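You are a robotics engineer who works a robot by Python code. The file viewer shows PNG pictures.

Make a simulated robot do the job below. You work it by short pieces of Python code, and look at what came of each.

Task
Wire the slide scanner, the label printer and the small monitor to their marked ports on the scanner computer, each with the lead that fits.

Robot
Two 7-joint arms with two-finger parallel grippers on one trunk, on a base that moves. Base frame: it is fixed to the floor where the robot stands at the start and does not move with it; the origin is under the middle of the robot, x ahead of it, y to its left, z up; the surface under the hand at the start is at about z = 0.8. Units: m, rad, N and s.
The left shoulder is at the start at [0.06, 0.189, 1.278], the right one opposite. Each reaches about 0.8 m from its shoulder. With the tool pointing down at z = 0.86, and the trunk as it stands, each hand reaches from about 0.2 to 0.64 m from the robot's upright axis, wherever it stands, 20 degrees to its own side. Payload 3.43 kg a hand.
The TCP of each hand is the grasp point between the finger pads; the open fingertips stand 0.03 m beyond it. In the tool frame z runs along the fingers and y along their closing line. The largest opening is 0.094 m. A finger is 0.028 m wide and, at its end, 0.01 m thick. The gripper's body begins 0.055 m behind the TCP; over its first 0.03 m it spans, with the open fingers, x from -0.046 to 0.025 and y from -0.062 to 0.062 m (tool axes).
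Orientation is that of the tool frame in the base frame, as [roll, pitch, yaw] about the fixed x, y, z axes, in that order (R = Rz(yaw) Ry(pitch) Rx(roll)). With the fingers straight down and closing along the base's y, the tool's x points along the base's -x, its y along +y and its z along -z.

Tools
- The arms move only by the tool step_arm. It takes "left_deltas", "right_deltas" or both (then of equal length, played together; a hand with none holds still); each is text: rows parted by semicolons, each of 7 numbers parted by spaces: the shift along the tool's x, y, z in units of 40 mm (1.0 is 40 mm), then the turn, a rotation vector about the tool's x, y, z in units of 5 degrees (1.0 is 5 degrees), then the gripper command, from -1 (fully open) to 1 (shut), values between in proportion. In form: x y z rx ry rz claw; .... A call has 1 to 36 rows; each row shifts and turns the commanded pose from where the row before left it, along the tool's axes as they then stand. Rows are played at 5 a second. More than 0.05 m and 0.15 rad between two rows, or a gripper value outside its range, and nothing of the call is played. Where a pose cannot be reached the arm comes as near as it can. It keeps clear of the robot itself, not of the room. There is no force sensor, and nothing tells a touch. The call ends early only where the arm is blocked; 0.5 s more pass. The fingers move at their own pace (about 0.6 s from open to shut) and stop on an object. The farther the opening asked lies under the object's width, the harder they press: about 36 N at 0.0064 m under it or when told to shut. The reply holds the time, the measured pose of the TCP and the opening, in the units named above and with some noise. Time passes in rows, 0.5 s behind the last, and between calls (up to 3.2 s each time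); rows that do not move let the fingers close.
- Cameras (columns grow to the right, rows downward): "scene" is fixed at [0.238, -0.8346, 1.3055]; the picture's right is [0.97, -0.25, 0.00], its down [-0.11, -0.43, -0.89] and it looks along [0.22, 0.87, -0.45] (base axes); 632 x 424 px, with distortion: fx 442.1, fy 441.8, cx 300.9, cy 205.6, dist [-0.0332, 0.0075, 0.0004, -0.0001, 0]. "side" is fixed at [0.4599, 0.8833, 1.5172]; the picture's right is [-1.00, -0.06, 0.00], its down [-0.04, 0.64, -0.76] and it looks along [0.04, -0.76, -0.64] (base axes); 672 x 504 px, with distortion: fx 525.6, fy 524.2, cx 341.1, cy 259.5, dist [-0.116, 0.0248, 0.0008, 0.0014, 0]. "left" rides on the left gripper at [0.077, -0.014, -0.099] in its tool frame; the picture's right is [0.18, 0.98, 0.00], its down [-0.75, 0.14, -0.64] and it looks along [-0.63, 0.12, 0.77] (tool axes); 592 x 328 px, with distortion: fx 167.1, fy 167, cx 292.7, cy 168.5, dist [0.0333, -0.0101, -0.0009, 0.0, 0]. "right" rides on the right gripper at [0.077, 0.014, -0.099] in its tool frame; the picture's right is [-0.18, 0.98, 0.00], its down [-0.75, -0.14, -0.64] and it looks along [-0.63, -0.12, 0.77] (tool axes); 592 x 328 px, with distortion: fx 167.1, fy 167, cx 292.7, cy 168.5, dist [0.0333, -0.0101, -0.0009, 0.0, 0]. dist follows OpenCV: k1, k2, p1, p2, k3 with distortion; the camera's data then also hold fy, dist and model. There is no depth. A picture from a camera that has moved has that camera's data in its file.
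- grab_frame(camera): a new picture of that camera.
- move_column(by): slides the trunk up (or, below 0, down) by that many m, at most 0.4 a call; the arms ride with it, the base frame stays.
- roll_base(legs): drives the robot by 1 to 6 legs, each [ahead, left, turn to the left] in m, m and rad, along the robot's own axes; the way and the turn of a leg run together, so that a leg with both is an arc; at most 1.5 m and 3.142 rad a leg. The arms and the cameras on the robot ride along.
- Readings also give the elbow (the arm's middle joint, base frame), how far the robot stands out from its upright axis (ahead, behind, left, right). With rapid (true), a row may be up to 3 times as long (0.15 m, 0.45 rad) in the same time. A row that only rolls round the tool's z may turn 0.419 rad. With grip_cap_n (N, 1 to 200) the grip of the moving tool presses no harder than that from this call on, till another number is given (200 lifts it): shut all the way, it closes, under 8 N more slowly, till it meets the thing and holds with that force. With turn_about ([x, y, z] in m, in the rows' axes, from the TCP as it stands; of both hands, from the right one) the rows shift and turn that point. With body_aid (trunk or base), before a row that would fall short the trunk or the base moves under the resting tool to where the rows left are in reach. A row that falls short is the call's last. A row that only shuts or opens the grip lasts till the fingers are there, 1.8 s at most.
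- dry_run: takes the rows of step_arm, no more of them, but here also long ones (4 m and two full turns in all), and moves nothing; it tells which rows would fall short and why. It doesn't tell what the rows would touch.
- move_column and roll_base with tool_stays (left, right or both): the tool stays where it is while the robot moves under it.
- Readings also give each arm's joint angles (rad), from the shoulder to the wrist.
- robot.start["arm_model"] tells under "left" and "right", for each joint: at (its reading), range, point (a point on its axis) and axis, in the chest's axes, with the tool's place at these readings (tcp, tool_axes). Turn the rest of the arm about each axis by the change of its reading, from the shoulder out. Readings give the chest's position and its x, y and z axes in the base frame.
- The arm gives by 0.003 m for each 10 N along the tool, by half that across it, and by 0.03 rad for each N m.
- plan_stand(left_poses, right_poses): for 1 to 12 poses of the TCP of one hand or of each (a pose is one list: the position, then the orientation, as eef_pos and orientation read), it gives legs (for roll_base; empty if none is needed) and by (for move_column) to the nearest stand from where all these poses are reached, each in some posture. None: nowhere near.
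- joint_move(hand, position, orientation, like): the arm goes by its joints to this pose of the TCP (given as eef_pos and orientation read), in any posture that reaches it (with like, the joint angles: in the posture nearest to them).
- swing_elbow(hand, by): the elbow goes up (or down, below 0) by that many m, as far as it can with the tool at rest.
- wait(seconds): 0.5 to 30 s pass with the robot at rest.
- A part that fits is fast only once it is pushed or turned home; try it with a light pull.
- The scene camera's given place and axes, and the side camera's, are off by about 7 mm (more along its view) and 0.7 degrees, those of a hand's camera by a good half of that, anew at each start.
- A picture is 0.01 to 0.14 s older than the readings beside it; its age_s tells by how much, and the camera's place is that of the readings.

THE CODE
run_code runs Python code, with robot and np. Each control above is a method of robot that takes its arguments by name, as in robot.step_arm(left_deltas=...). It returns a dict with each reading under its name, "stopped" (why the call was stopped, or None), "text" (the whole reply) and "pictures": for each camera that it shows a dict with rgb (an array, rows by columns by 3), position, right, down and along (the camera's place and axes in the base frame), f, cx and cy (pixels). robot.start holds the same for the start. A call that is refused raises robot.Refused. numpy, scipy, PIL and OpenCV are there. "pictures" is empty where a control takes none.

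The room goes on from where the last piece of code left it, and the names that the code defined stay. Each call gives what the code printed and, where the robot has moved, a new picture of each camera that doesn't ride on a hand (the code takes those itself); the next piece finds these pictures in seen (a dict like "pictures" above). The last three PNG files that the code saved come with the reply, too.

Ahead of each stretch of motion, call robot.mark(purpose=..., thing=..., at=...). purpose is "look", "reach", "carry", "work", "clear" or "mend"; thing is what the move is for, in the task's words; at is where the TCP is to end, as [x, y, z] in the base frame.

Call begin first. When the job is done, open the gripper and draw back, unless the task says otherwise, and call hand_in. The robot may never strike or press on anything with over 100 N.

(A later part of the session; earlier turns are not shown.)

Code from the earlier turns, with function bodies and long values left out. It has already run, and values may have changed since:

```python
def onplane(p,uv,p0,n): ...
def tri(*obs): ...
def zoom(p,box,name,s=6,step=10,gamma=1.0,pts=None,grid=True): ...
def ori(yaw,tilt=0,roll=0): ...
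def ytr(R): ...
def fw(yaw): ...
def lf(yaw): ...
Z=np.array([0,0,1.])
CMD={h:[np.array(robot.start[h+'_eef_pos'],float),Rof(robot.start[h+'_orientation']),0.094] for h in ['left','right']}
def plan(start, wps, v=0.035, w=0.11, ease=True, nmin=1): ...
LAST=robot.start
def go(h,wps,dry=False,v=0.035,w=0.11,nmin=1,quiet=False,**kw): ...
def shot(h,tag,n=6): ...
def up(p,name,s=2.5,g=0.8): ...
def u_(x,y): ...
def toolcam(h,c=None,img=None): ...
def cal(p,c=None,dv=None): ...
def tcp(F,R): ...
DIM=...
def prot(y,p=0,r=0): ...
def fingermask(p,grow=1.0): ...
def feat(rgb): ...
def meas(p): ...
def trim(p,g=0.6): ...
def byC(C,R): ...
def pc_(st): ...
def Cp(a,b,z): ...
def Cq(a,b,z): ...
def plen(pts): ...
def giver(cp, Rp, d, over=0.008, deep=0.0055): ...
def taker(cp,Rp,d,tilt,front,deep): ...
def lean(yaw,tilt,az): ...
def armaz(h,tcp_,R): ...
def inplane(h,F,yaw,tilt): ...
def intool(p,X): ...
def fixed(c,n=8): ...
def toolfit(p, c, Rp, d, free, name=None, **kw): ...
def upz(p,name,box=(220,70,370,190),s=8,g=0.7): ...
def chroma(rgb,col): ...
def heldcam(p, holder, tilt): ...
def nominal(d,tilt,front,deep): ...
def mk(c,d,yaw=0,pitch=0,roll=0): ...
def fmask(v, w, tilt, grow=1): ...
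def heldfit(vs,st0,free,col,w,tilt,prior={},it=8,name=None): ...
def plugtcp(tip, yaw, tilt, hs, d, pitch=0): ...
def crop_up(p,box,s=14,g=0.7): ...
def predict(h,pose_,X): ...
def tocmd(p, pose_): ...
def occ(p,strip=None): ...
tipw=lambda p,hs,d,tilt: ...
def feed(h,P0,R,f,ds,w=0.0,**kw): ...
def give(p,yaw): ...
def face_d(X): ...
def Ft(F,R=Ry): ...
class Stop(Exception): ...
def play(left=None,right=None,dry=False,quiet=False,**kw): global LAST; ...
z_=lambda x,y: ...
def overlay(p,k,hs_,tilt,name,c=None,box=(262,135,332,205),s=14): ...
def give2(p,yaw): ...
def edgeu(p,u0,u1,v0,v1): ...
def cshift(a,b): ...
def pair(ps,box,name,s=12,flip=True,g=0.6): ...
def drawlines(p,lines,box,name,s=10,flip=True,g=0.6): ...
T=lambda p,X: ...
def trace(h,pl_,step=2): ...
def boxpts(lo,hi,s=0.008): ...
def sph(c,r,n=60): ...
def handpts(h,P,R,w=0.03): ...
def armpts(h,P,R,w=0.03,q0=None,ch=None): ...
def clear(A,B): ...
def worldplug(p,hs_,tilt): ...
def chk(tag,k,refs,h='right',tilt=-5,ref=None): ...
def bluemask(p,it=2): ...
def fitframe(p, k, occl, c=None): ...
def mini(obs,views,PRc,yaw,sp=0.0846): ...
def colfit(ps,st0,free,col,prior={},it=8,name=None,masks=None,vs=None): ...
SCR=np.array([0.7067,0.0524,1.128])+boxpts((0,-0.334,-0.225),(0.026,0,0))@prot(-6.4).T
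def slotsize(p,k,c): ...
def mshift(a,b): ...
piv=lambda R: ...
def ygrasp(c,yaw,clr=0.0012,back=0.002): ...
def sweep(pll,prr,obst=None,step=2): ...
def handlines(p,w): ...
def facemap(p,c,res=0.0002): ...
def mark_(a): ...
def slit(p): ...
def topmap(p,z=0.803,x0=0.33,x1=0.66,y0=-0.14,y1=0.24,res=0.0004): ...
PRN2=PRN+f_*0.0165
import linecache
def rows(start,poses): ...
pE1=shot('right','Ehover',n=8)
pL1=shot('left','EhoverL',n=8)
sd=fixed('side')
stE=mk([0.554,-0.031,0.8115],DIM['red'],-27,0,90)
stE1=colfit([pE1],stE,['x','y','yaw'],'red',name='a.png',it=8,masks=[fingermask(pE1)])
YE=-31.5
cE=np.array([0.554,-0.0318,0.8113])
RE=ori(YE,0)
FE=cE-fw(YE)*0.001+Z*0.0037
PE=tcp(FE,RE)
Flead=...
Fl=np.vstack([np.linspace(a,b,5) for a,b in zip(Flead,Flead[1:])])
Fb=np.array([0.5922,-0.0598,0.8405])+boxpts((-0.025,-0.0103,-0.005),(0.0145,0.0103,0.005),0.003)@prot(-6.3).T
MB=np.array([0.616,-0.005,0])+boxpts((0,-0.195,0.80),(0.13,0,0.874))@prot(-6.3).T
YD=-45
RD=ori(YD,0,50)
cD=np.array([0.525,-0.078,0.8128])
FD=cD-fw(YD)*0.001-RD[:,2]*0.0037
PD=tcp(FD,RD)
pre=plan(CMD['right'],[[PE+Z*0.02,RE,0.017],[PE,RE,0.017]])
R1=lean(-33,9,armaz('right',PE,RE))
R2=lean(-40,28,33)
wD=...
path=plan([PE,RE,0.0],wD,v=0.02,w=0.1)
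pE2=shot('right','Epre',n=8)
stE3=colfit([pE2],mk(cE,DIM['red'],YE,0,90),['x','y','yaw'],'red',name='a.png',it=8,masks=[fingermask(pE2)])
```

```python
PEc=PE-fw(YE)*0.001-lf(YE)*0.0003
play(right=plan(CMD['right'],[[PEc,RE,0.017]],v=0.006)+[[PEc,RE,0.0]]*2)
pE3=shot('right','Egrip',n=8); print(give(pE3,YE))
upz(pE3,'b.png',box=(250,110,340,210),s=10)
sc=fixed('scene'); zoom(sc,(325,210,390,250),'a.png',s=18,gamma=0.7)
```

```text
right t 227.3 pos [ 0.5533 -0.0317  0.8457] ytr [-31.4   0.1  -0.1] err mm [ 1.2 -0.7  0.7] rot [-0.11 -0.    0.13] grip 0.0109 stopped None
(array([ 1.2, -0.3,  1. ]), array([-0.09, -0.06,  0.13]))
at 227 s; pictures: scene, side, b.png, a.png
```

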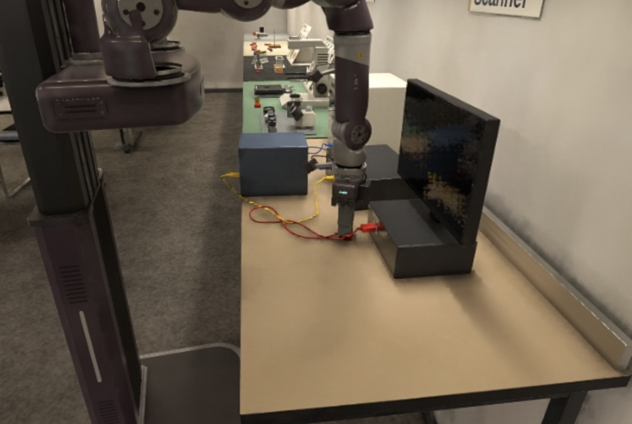

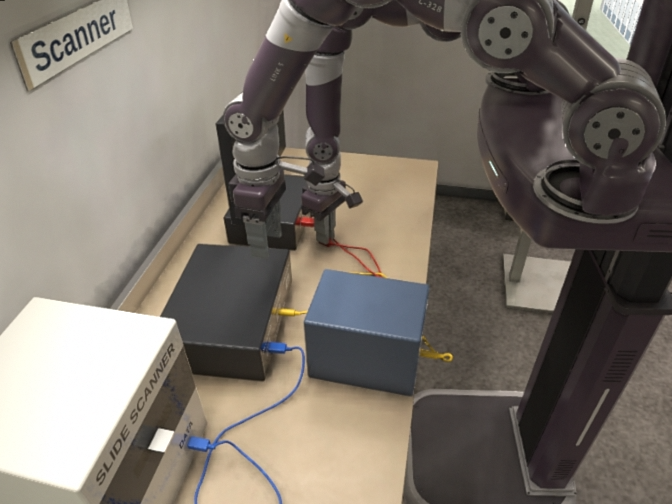

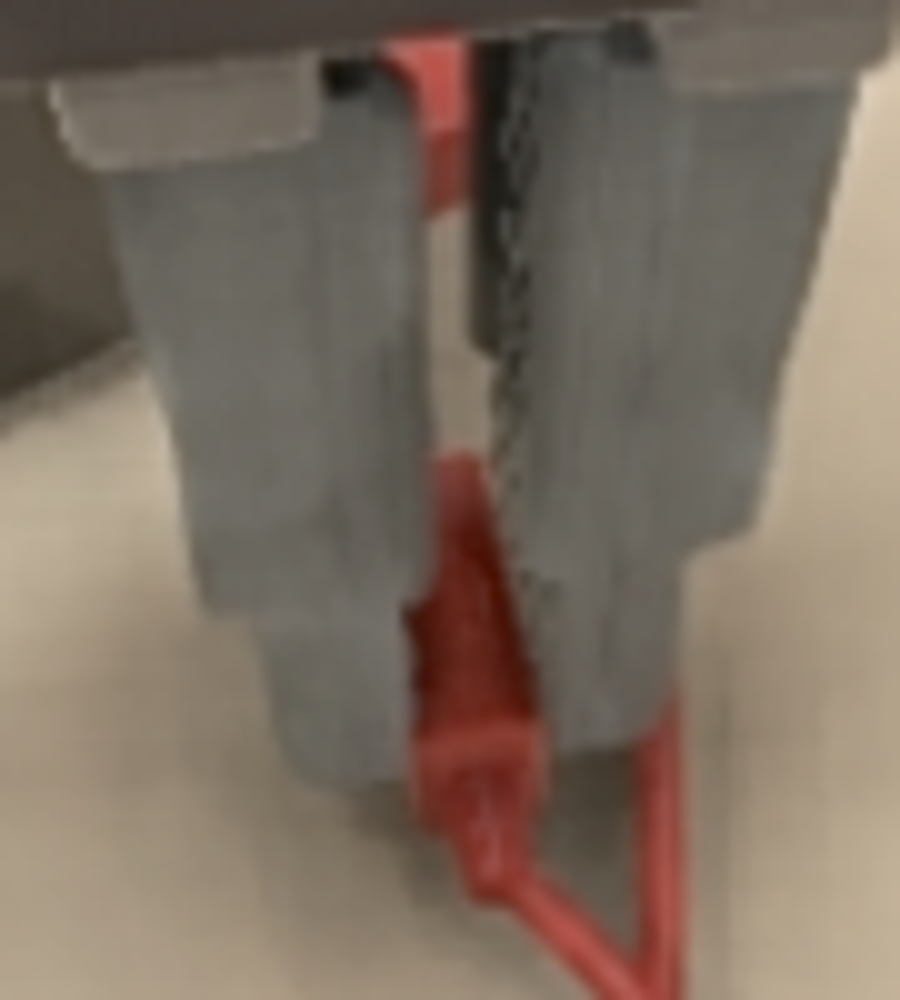

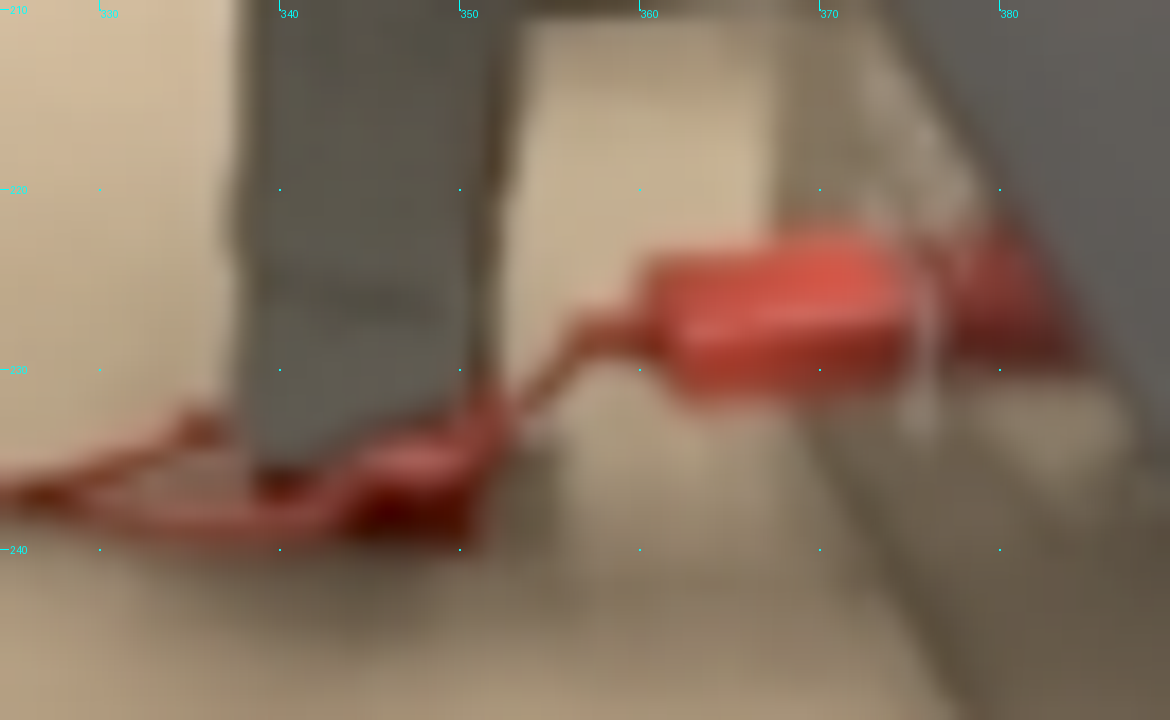

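```python
robot.mark(purpose='carry',thing='red monitor lead plug, laid flat for the port',at=list(map(float,PD)))
wD=[[tcp([0.541,-0.029,0.846],R1),R1,0.0],[tcp([0.525,-0.058,0.856],R2),R2,0.0],[PD+Z*0.009,RD,0.0]]
go('right',wD,v=0.02,w=0.1)
print(LAST['right_joint angles'])
pE4=shot('right','Eroll',n=8); print(give(pE4,YD)); pL4=shot('left','ErollL'); sd=fixed('side'); sc=fixed('scene')
up(pE4,'a.png'); zoom(sd,(295,190,395,280),'b.png',s=10,gamma=0.7); upz(pL4,'c.png',box=(20,0,160,90),s=8)
```

```text
right t 230.0 pos [ 0.5058 -0.0948  0.8435] ytr [-45.1  -0.4  49.9] err mm [-0.2  0.7  0. ] rot [0.12 0.21 0.22] grip 0.0109 stopped None
[0.607, 1.576, -0.007, 1.932, -1.134, -0.983, 1.14]
(array([-0.7, -0.4,  0.5]), array([-0.06,  0.23,  0.22]))
at 230 s; pictures: scene, side, a.png, b.png, c.png
```

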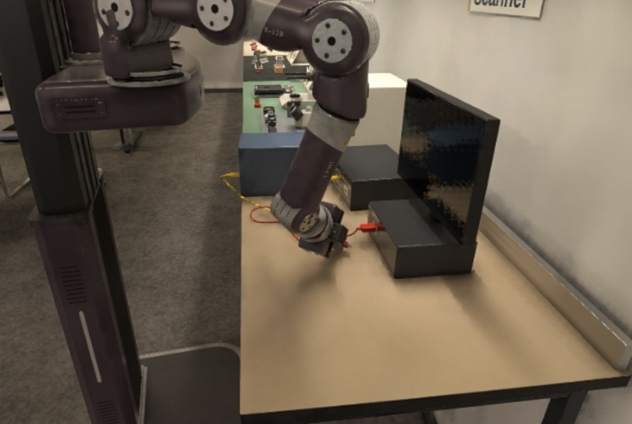

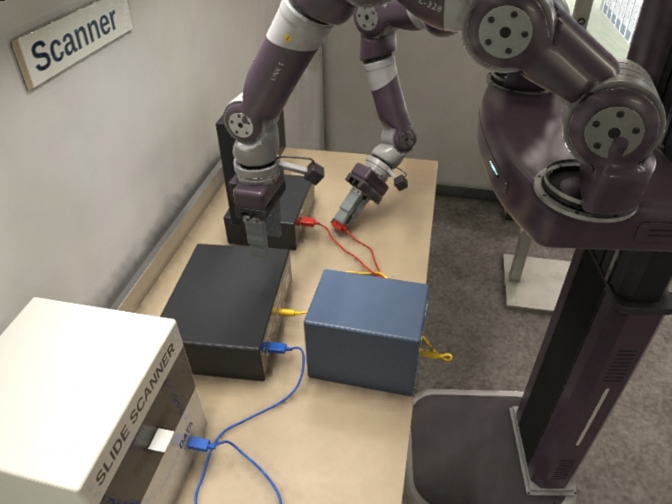

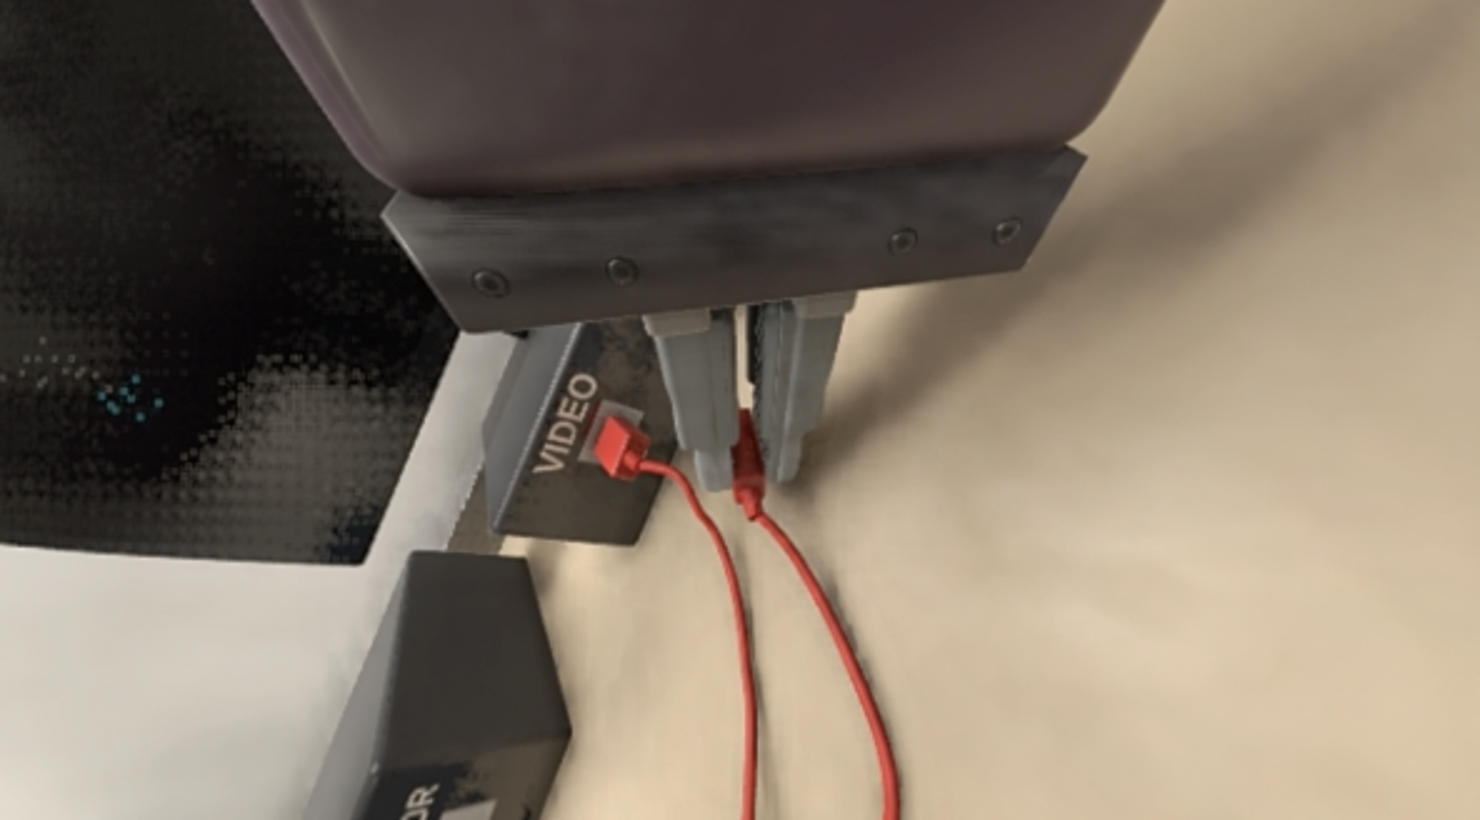

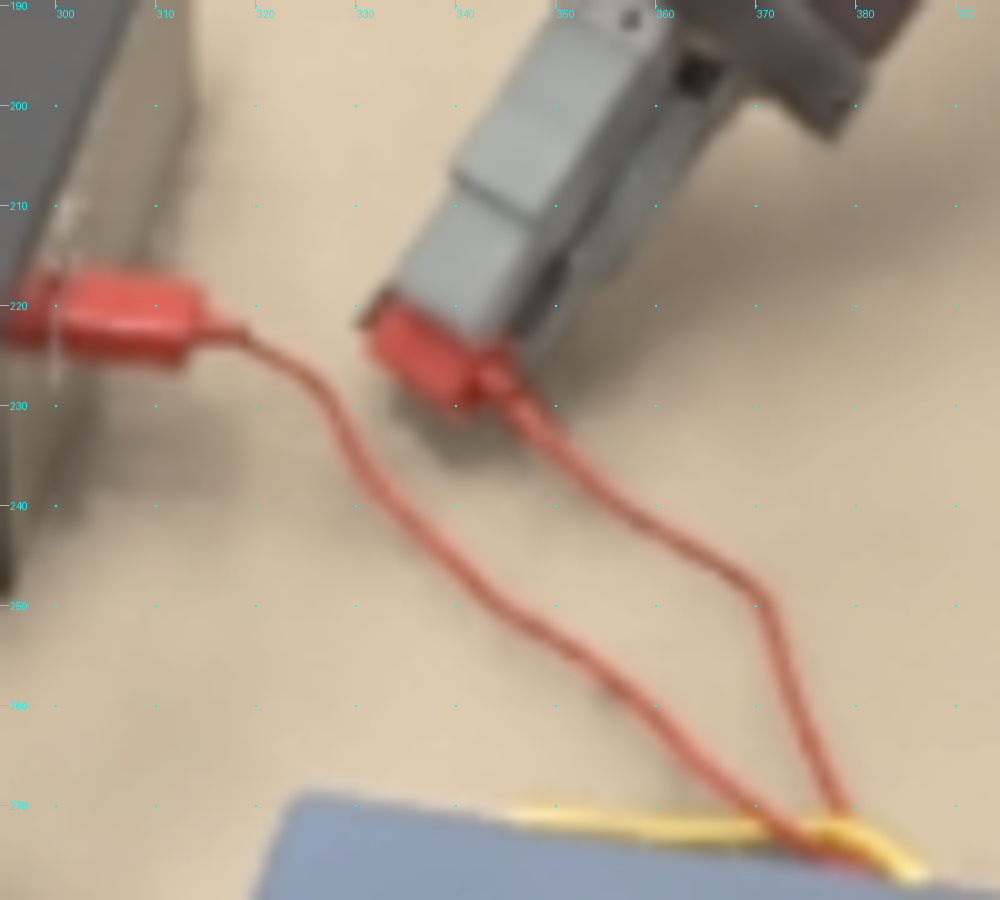

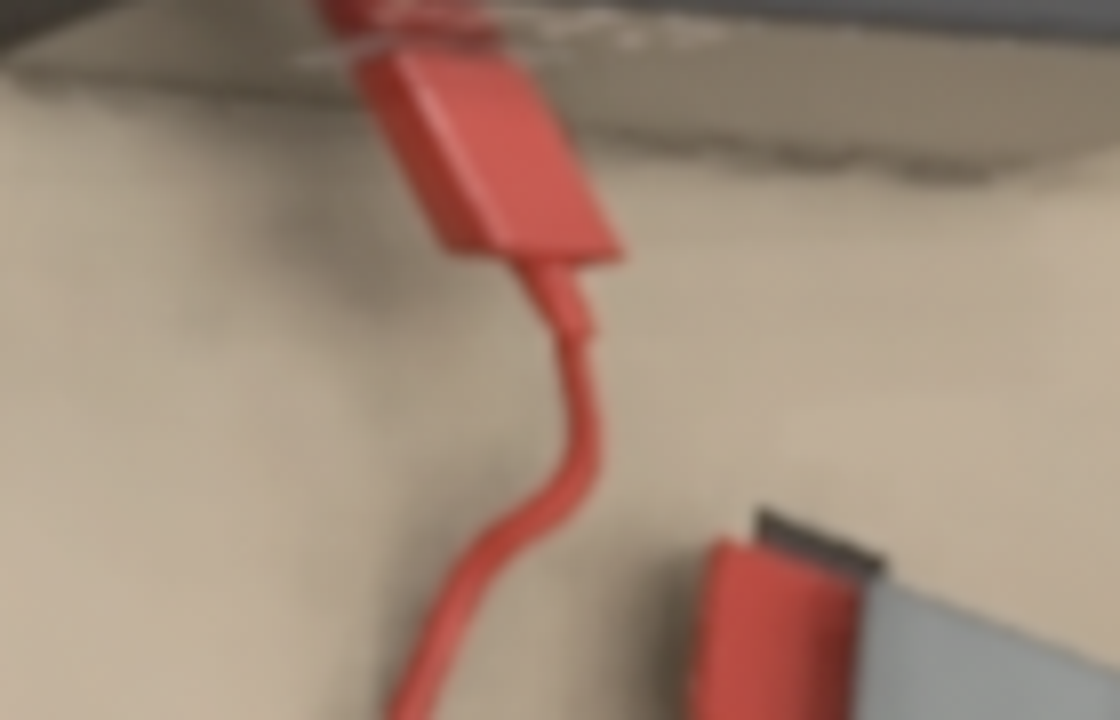

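```python
Pl=PD-Z*0.001; upv=RD[:,1]*np.sign(RD[2,1]); rt=-lf(YD)
seq=[[PD+Z*0.005,RD,0.0],[PD+Z*0.0015,RD,0.0],[Pl,RD,0.0],[Pl,RD,0.0],[Pl+upv*0.001,RD,0.014],[Pl+upv*0.0017,RD,0.014]]
b_=Pl+upv*0.0015
seq+=[[b_+rt*d,RD,0.014] for d in (0.002,0.005,0.008,0.011,0.015)]+[[b_+rt*0.019+Z*0.004,RD,0.014],[b_+rt*0.021+Z*0.011,RD,0.014]]
robot.mark(purpose='carry',thing='red monitor lead plug, laid flat for the port',at=list(map(float,seq[-1][0])))
play(right=seq)
pE5=shot('right','Elaid',n=8); pL5=shot('left','ElaidL'); sd=fixed('side'); sc=fixed('scene')
upz(pE5,'a.png',box=(250,60,370,190),s=8); zoom(sd,(305,195,375,255),'b.png',s=14,gamma=0.7); upz(pL5,'c.png',box=(20,0,160,90),s=8)
```

```text
right t 233.1 pos [ 0.4911 -0.1106  0.8441] ytr [-45.2  -0.3  50.1] err mm [-0.8 -0.9 -1.5] rot [0.2  0.04 0.05] grip 0.0137 stopped None
at 233 s; pictures: scene, side, a.png, b.png, c.png
```

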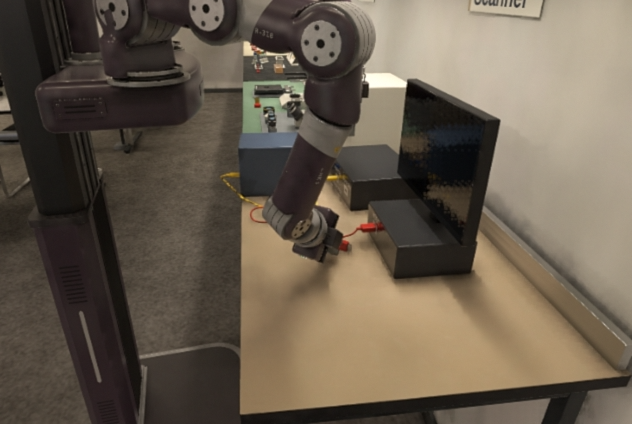

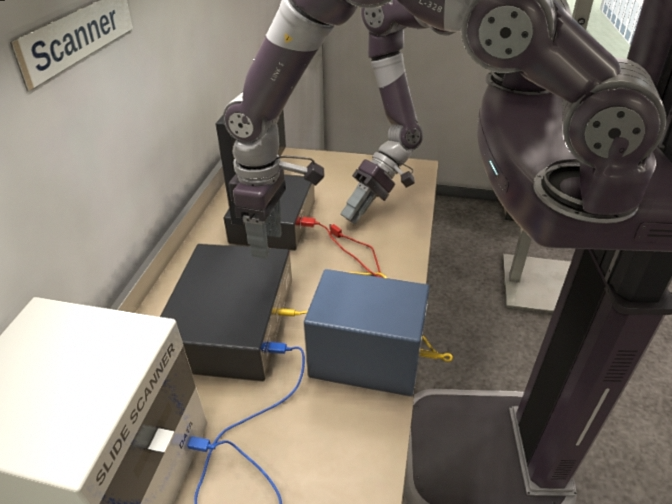

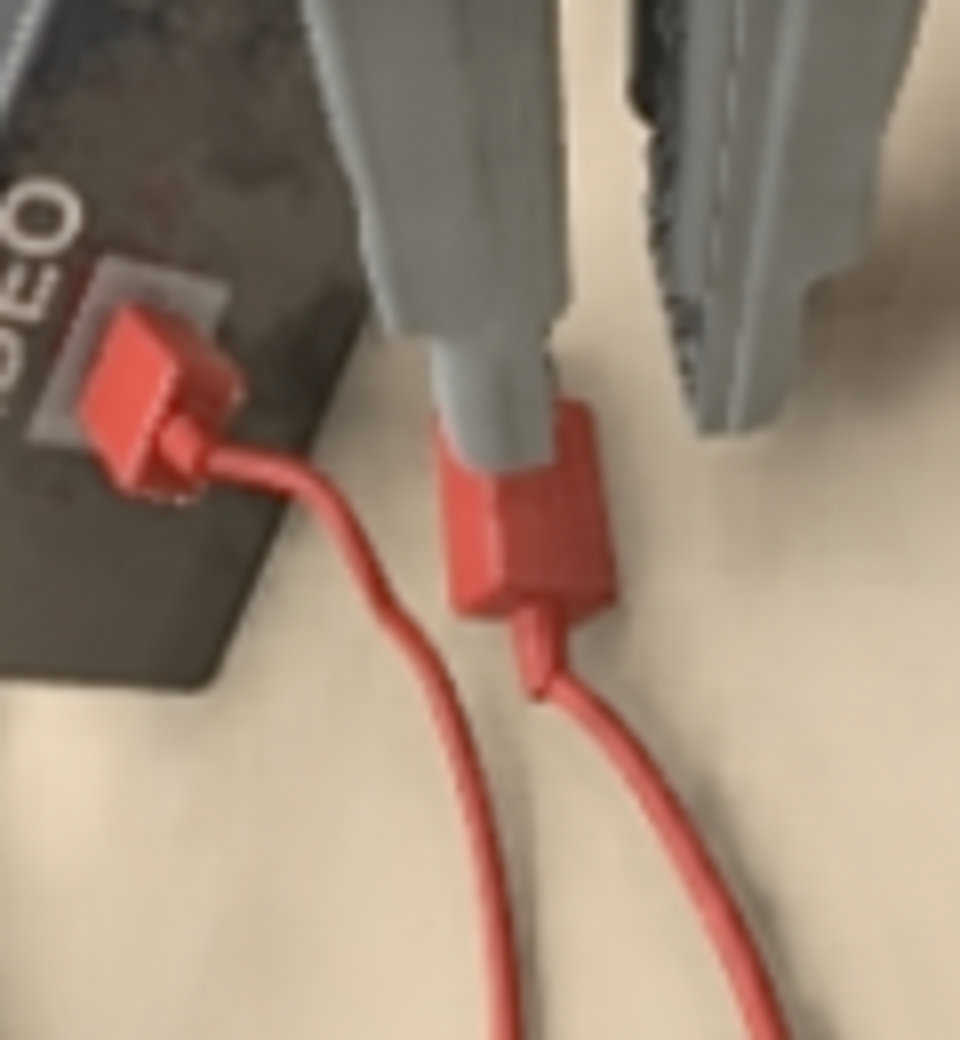

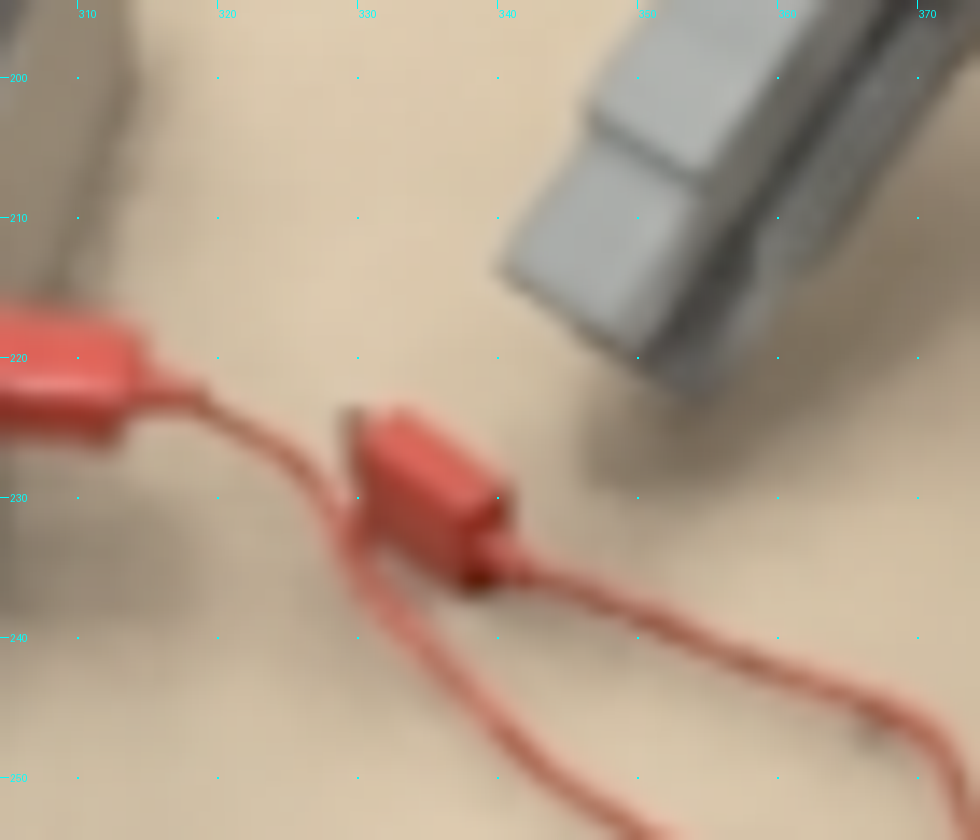

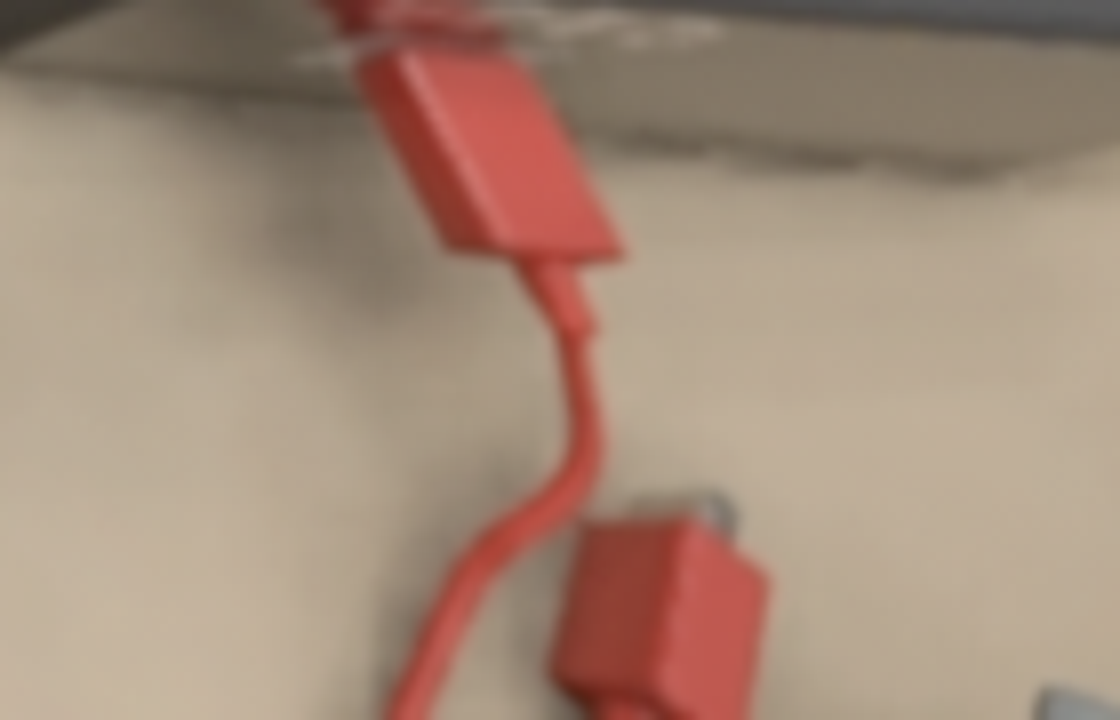

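```python
X,e=tri((cal(sd),(335.3,230)),(cal(pE5),(370-520/8,190-510/8))); print(X,e)
stE5=colfit([pE5,sd],mk([X[0],X[1],0.8113],DIM['red'],-50,0,90),['x','y','z','yaw','pitch','roll'],'red',name='a.png',it=10,masks=[fingermask(pE5),None],prior={'z':(0.8113,0.0005)})
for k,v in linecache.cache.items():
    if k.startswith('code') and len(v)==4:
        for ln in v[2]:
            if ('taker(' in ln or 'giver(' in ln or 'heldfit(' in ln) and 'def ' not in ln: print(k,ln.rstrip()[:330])
```

```text
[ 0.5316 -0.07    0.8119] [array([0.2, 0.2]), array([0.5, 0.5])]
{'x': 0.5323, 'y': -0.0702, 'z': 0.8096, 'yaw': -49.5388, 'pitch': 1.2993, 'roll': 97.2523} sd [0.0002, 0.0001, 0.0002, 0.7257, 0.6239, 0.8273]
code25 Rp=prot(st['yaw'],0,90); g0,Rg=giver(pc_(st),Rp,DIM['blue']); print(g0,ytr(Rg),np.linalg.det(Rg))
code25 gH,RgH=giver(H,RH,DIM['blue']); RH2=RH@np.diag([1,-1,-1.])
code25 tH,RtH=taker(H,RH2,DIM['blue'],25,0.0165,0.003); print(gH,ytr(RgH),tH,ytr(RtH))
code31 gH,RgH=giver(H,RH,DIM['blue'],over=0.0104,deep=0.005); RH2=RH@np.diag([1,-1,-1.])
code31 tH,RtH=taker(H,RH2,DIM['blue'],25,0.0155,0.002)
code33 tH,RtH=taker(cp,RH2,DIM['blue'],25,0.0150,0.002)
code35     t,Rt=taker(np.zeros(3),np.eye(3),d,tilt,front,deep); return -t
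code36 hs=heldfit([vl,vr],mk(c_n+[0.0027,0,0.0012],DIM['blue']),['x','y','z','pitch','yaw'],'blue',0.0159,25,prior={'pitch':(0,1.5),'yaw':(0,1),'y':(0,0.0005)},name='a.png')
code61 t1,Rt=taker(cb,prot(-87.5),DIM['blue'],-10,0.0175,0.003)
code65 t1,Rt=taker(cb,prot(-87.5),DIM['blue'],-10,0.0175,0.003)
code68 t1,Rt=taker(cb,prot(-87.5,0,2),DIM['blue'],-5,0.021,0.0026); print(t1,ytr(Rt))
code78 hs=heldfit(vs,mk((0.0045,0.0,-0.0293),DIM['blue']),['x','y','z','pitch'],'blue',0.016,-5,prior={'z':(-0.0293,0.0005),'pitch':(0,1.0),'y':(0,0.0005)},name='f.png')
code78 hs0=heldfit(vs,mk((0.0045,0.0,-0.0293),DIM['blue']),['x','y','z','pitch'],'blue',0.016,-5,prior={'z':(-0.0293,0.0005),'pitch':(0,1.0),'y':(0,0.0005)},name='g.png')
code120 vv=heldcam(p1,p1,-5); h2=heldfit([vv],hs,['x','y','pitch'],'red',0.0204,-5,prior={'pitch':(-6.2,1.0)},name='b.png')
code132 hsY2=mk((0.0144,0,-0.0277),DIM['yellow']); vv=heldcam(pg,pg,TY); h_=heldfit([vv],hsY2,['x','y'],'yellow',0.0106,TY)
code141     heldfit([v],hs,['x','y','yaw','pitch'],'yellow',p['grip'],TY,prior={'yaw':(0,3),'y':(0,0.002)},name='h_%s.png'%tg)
at 233 s; pictures: a.png
```

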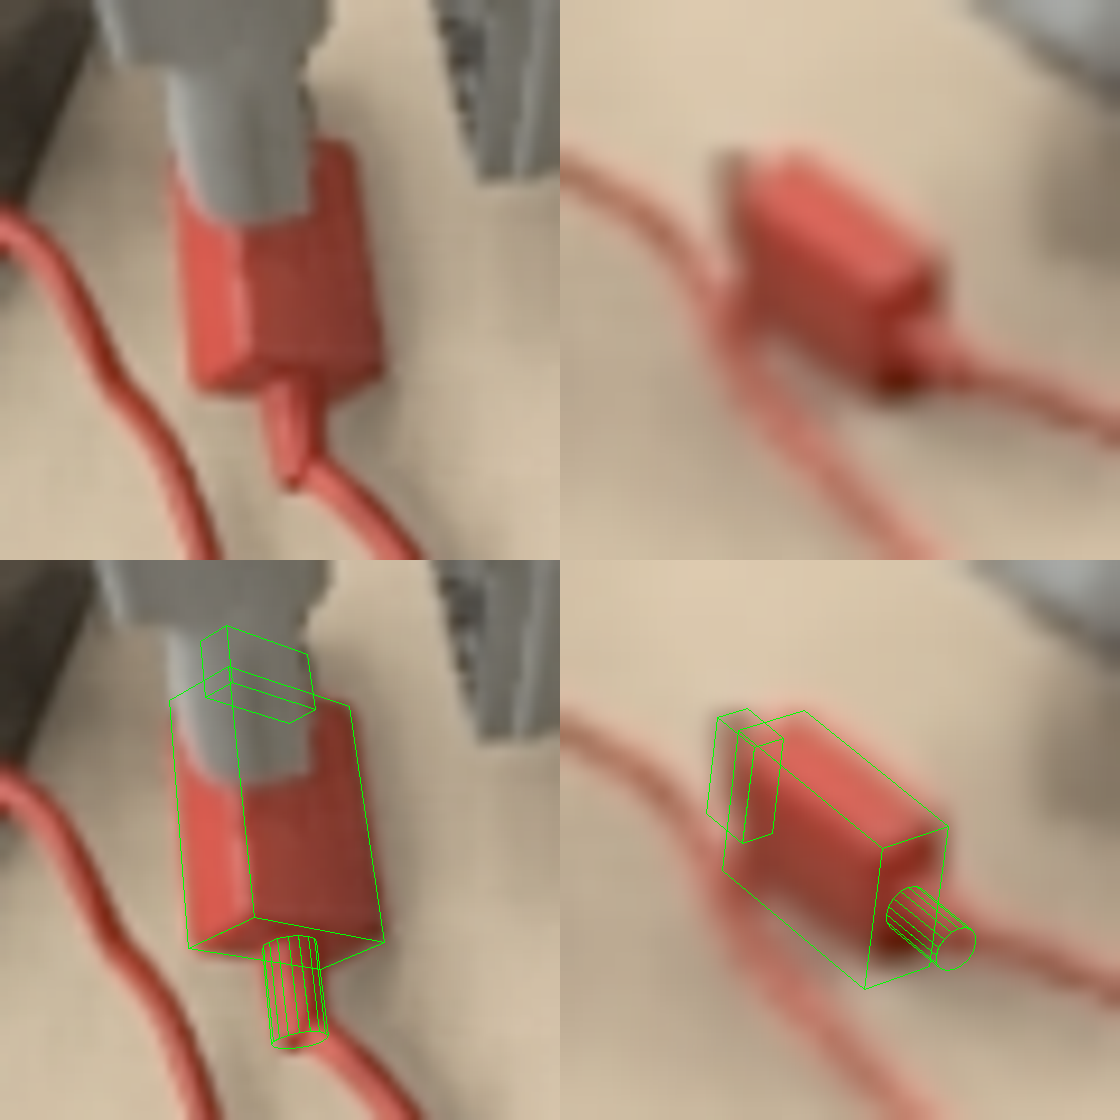

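```python
DR=dict(DIM['red']); DR['T']=0.0107
YE=-49.5; cE=np.array([0.5315,-0.0695,0.8113])
gE,RgE=giver(cE,prot(YE,0,90),DR,over=0.009,deep=0.005)
H=np.array([0.505,-0.05,0.90]); RH=prot(-20,0,45)
gH,RgH=giver(H,RH,DR,over=0.009,deep=0.005); tH,RtH=taker(H,RH,DR,0,0.0175,0.007)
print(gE,ytr(RgE),gH,ytr(RgH),tH,ytr(RtH))
tW=tH-RtH[:,2]*0.13-RH[:,0]*0.03
Rw=ori(-35,0,48)
pr1=plan(CMD['right'],[[CMD['right'][0]-RD[:,2]*0.06,ori(-41,0,49),0.02],[tW,RtH,0.03]],v=0.03)
pl1=plan(CMD['left'],[[[0.585,0.06,0.985],ori(-30,0),0.035],[gE+Z*0.085+[0.004,0.012,0],ori(-47,0),0.02],[gE+Z*0.04,RgE,0.019]],v=0.032)
print(len(pr1),len(pl1)); OB=np.vstack([SCR,MB,PRN2,Fb])
sweep(pl1,pr1,OB); qL=trace('left',pl1,3); qR=trace('right',pr1,3)
pl2=plan(pl1[-1],[[gE,RgE,0.019]])+plan([gE,RgE,0.0],[[gE+[-0.012,0.002,0.035],ori(YE+3,0,-4),0.0],[gH,RgH,0.0]],v=0.02,w=0.1)
pr2=plan(pr1[-1],[[tH-RtH[:,2]*0.03,RtH,0.03],[tH,RtH,0.03]])
sweep(pl1+pl2+[pl2[-1]]*len(pr2),pr1+[pr1[-1]]*(len(pl1)+len(pl2)-len(pr1))+pr2,OB)
trace('left',pl1+pl2,3); trace('right',pr1+pr2,3)
play(left=pl1+pl2+[pl2[-1]]*len(pr2),right=pr1+[pr1[-1]]*(len(pl1)+len(pl2)-len(pr1))+pr2,dry=True)
tc=toolcam('right')
for x,y in [(465,332),(1022,268),(383,215),(1086,157)]: print(onplane(tc,u_(x,y),np.array([0.025,0,0]),np.array([1.,0,0])).round(4))
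```

```text
[ 0.544  -0.0841  0.8363] [-49.5  -0.   -0. ] [ 0.5291 -0.04    0.9177] [-20.  -0. -45.] [ 0.4894 -0.0616  0.9163] [-20.  -0.  45.]
9 13
[[0.285 0.255 0.197 0.119 0.049 0.025 0.022]
 [0.091 0.076 0.068 0.075 0.054 0.036 0.007]
 [0.057 0.095 0.127 0.165 0.183 0.183 0.183]]
0 [0.627 0.186 1.005] [-0.29  0.98  0.05  1.54 -0.    0.58  0.05] 0.0 elbow [0.46 0.23 1.42]
3 [0.599 0.106 0.995] [-0.47  1.02  0.05  1.51 -0.    0.57  0.05] 0.0 elbow [0.44 0.18 1.41]
6 [0.573 0.018 0.974] [-0.65  1.14  0.01  1.36 -0.    0.63  0.04] 0.0 elbow [0.42 0.13 1.38]
9 [ 0.55  -0.064  0.932] [-0.8   1.38 -0.06  1.07 -0.    0.75  0.02] 0.0 elbow [0.4  0.09 1.31]
12 [ 0.544 -0.084  0.876] [-0.84  1.62 -0.1   0.82 -0.    0.81 -0.03] 0.0 elbow [0.4  0.08 1.24]
0 [ 0.486 -0.117  0.851] [ 0.71  1.55  0.    1.95 -1.23 -0.95  1.12] 0.0 elbow [ 0.42 -0.27  1.25]
3 [ 0.452 -0.142  0.901] [ 0.86  1.39 -0.02  2.09 -1.48 -0.83  1.13] 0.0 elbow [ 0.39 -0.3   1.3 ]
6 [ 0.432 -0.14   0.975] [ 0.85  1.14 -0.08  2.27 -1.79 -0.74  1.3 ] 0.0 elbow [ 0.38 -0.29  1.39]
8 [ 0.43  -0.138  1.008] [ 0.83  1.04 -0.11  2.33 -1.94 -0.74  1.42] 0.0 elbow [ 0.38 -0.27  1.43]
[[0.285 0.255 0.197 0.119 0.049 0.025 0.022 0.043 0.025 0.025 0.037 0.046 0.059 0.078 0.073 0.041 0.001 0.002]
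 [0.091 0.076 0.068 0.075 0.054 0.036 0.007 0.002 0.015 0.027 0.033 0.041 0.048 0.052 0.052 0.052 0.052 0.052]
 [0.057 0.095 0.127 0.165 0.183 0.183 0.183 0.183 0.183 0.183 0.183 0.183 0.183 0.183 0.173 0.121 0.076 0.07 ]]
0 [0.627 0.186 1.005] [-0.29  0.98  0.05  1.54 -0.    0.58  0.05] 0.0 elbow [0.46 0.23 1.42]
3 [0.599 0.106 0.995] [-0.47  1.02  0.05  1.51 -0.    0.57  0.05] 0.0 elbow [0.44 0.18 1.41]
6 [0.573 0.018 0.974] [-0.65  1.14  0.01  1.36 -0.    0.63  0.04] 0.0 elbow [0.42 0.13 1.38]
9 [ 0.55  -0.064  0.932] [-0.8   1.38 -0.06  1.07 -0.    0.75  0.02] 0.0 elbow [0.4  0.09 1.31]
12 [ 0.544 -0.084  0.876] [-0.84  1.62 -0.1   0.82 -0.    0.81 -0.03] 0.0 elbow [0.4  0.08 1.24]
15 [ 0.541 -0.084  0.843] [-0.84  1.76 -0.13  0.67  0.02  0.84 -0.03] 0.0 elbow [0.39 0.08 1.2 ]
18 [ 0.531 -0.08   0.881] [-0.79  1.52 -0.04  0.96  0.24  0.7  -0.15] 0.0 elbow [0.41 0.09 1.27]
21 [ 0.53  -0.07   0.902] [-0.69  1.38  0.05  1.12  0.68  0.64 -0.49] 0.0 elbow [0.43 0.11 1.3 ]
24 [ 0.529 -0.054  0.915] [-0.59  1.3   0.16  1.19  1.1   0.7  -0.82] 0.0 elbow [0.45 0.14 1.3 ]
27 [ 0.529 -0.04   0.918] [-0.51  1.28  0.23  1.22  1.32  0.81 -1.  ] 0.0 elbow [0.46 0.16 1.3 ]
0 [ 0.486 -0.117  0.851] [ 0.71  1.55  0.    1.95 -1.23 -0.95  1.12] 0.0 elbow [ 0.42 -0.27  1.25]
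3 [ 0.452 -0.142  0.901] [ 0.86  1.39 -0.02  2.09 -1.48 -0.83  1.13] 0.0 elbow [ 0.39 -0.3   1.3 ]
6 [ 0.432 -0.14   0.975] [ 0.85  1.14 -0.08  2.27 -1.79 -0.74  1.3 ] 0.0 elbow [ 0.38 -0.29  1.39]
9 [ 0.437 -0.133  1.001] [ 0.79  1.06 -0.11  2.31 -1.9  -0.74  1.41] 0.0 elbow [ 0.39 -0.27  1.42]
12 [ 0.48  -0.085  0.941] [ 0.57  1.25 -0.08  2.16 -1.6  -0.76  1.3 ] 0.0 elbow [ 0.45 -0.23  1.36]
14 [ 0.489 -0.062  0.916] [ 0.49  1.32 -0.06  2.1  -1.48 -0.78  1.25] 0.0 elbow [ 0.46 -0.21  1.33]
every row is in reach
[ 0.025   0.0459 -0.0574]
[ 0.025  -0.0457 -0.0573]
[ 0.025   0.0459 -0.0754]
[ 0.025  -0.0454 -0.0752]
at 233 s; pictures: scene, side
```

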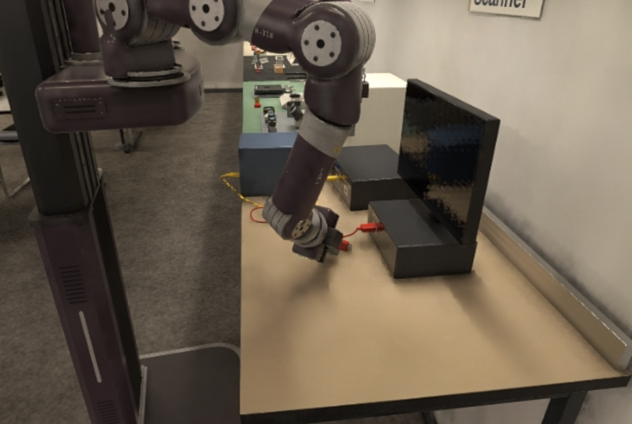

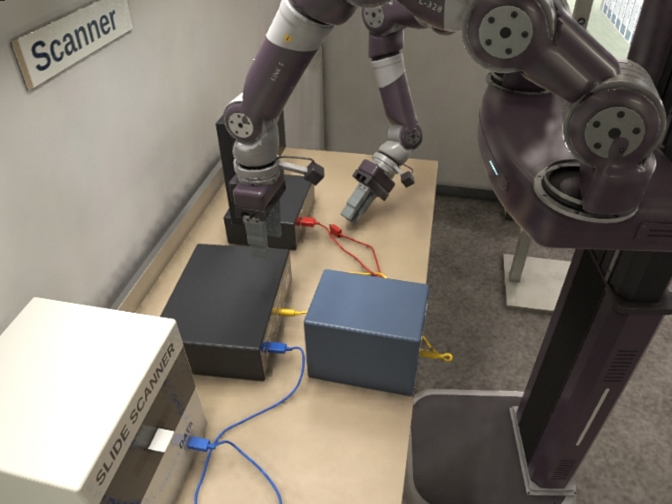

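```python
tW=np.array([0.425,-0.155,0.965])
pr1=plan(CMD['right'],[[CMD['right'][0]-RD[:,2]*0.05,ori(-40,0,49),0.02],[tW,ori(-24,0,46),0.03]],v=0.025)
pl1=plan(CMD['left'],[[[0.585,0.06,0.985],ori(-30,0),0.035],[gE+Z*0.085+[0.002,0.012,0],ori(-47,0),0.02],[gE+Z*0.036,RgE,0.018]],v=0.032)
sweep(pl1+pl2,pr1,OB)
robot.mark(purpose='mend',thing='red monitor lead plug, which stood back up on its edge',at=list(map(float,gE)))
play(left=pl1,right=pr1)
pG1=shot('left','Ghover',n=8); pR1=shot('right','Gwait',n=8); print(give(pG1,YE))
stG=colfit([pG1],mk(cE,DR,YE,0,90),['x','y','yaw'],'red',name='a.png',it=8,masks=[fingermask(pG1)])
up(pG1,'b.png')
```

```text
[[0.283 0.25  0.203 0.136 0.072 0.034 0.03  0.03  0.027 0.032 0.041 0.061 0.083 0.096 0.097]
 [0.091 0.076 0.068 0.077 0.055 0.033 0.008 0.002 0.015 0.027 0.033 0.041 0.048 0.052 0.052]
 [0.056 0.089 0.127 0.162 0.167 0.167 0.167 0.167 0.167 0.167 0.167 0.167 0.167 0.167 0.167]]
left t 236.8 pos [ 0.5427 -0.0833  0.8717] ytr [-49.6  -0.3   0.1] err mm [-1.3  0.8 -0.6] rot [ 0.31  0.07 -0.1 ] grip 0.0186 stopped None
right t 236.8 pos [ 0.4249 -0.1555  0.9646] ytr [-24.5  -0.5  45.9] err mm [-0.1 -0.5 -0.4] rot [ 0.07  0.34 -0.1 ] grip 0.0295 stopped None
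(array([-0.9, -0.3, -0.5]), array([ 0.15,  0.29, -0.1 ]))
{'x': 0.5311, 'y': -0.0679, 'z': 0.8113, 'yaw': -48.0389, 'pitch': 0.0} sd [0.0001, 0.0001, 0.2872]
at 237 s; pictures: scene, side, a.png, b.png
```

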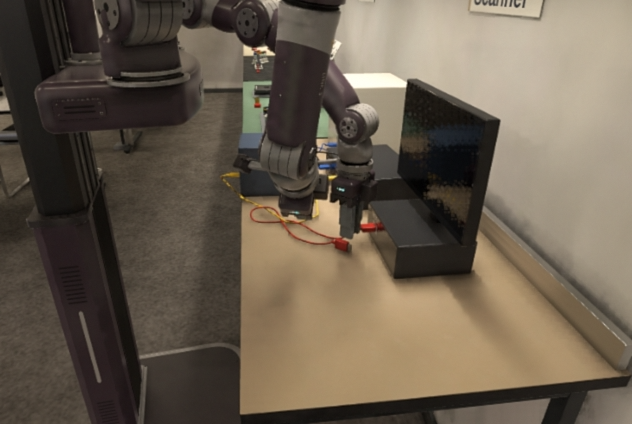

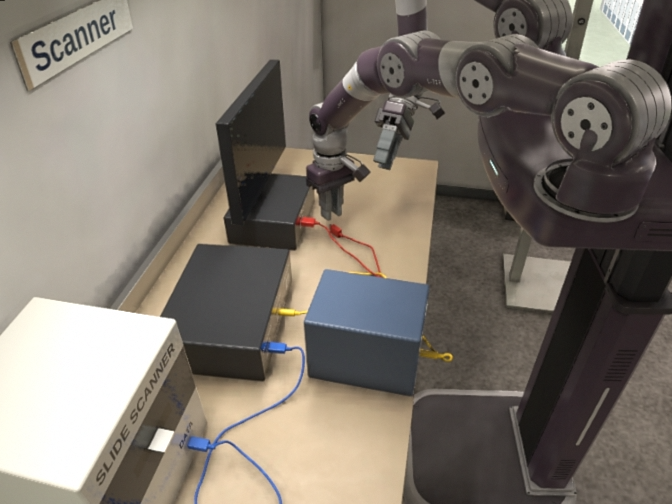

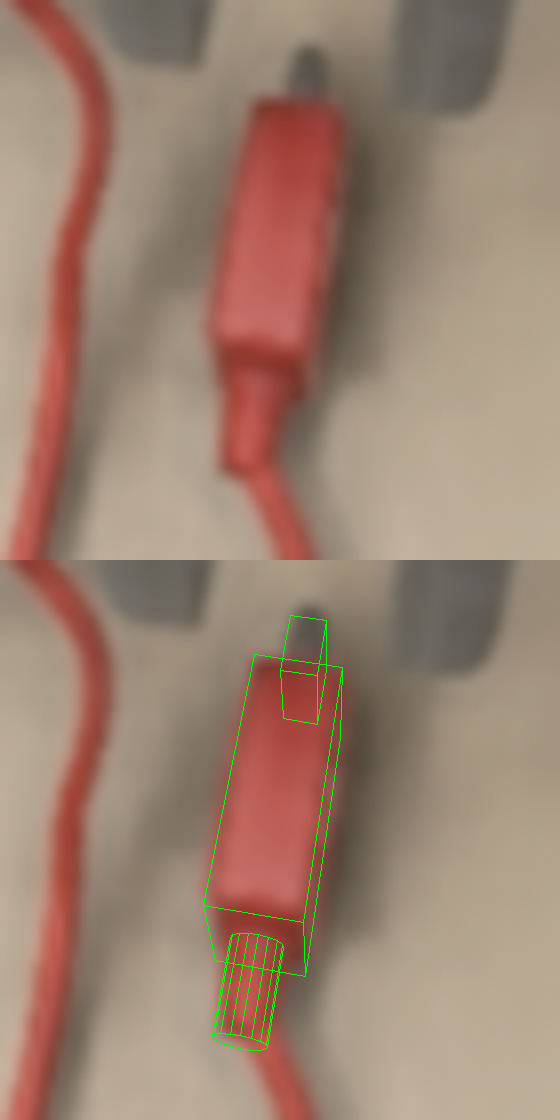

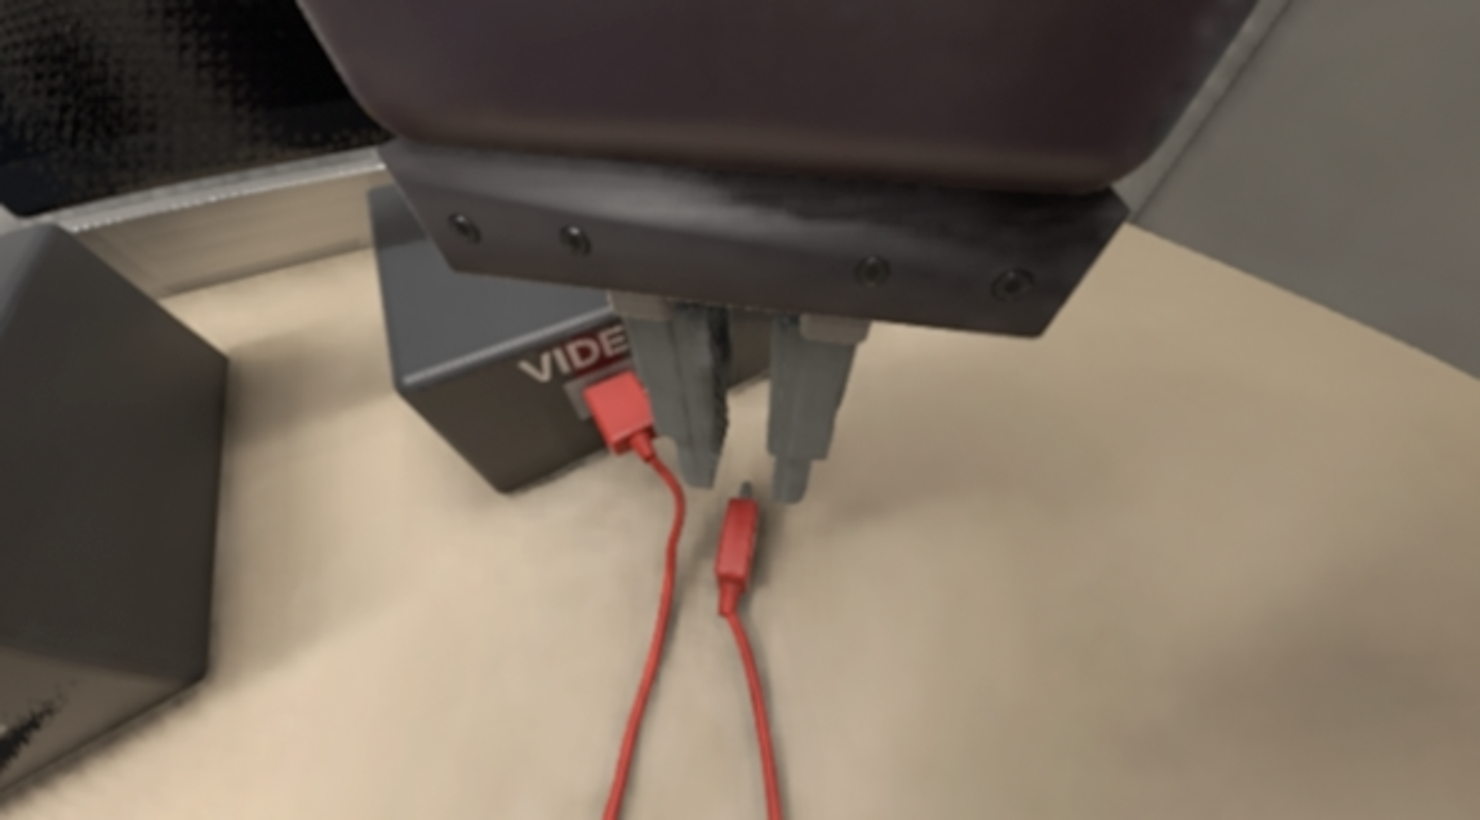

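```python
YE=-48.6; cE=pc_(stG)
gE,RgE=giver(cE,prot(YE,0,90),DR,over=0.009,deep=0.005)
Pg,Rg_=tocmd(pG1,(gE,RgE))
play(left=plan(CMD['left'],[[Pg+Z*0.022,Rg_,0.017],[Pg,Rg_,0.017]],v=0.009))
pG2=shot('left','Gpre',n=8); print(give(pG2,YE))
stG2=colfit([pG2],stG,['x','y','yaw'],'red',name='a.png',it=6,masks=[fingermask(pG2)])
print('plug in tool',intool(pG2,pc_(stG2)), 'planned',RgE.T@(cE-gE))
upz(pG2,'b.png',box=(240,90,350,200),s=9)
```

```text
left t 238.4 pos [ 0.544  -0.082   0.8363] ytr [-48.6   0.1   0.1] err mm [-0.7  1.  -0.5] rot [ 0.29 -0.07 -0.06] grip 0.0174 stopped None
(array([-1.4,  0.2, -0.1]), array([ 0.24,  0.17, -0.06]))
{'x': 0.5308, 'y': -0.069, 'z': 0.8113, 'yaw': -48.0438, 'pitch': 0.0} sd [0.0001, 0.0001, 0.1857]
plug in tool [ 0.0184 -0.0014  0.0253] planned [ 0.0192 -0.      0.025 ]
at 238 s; pictures: scene, side, a.png, b.png
```

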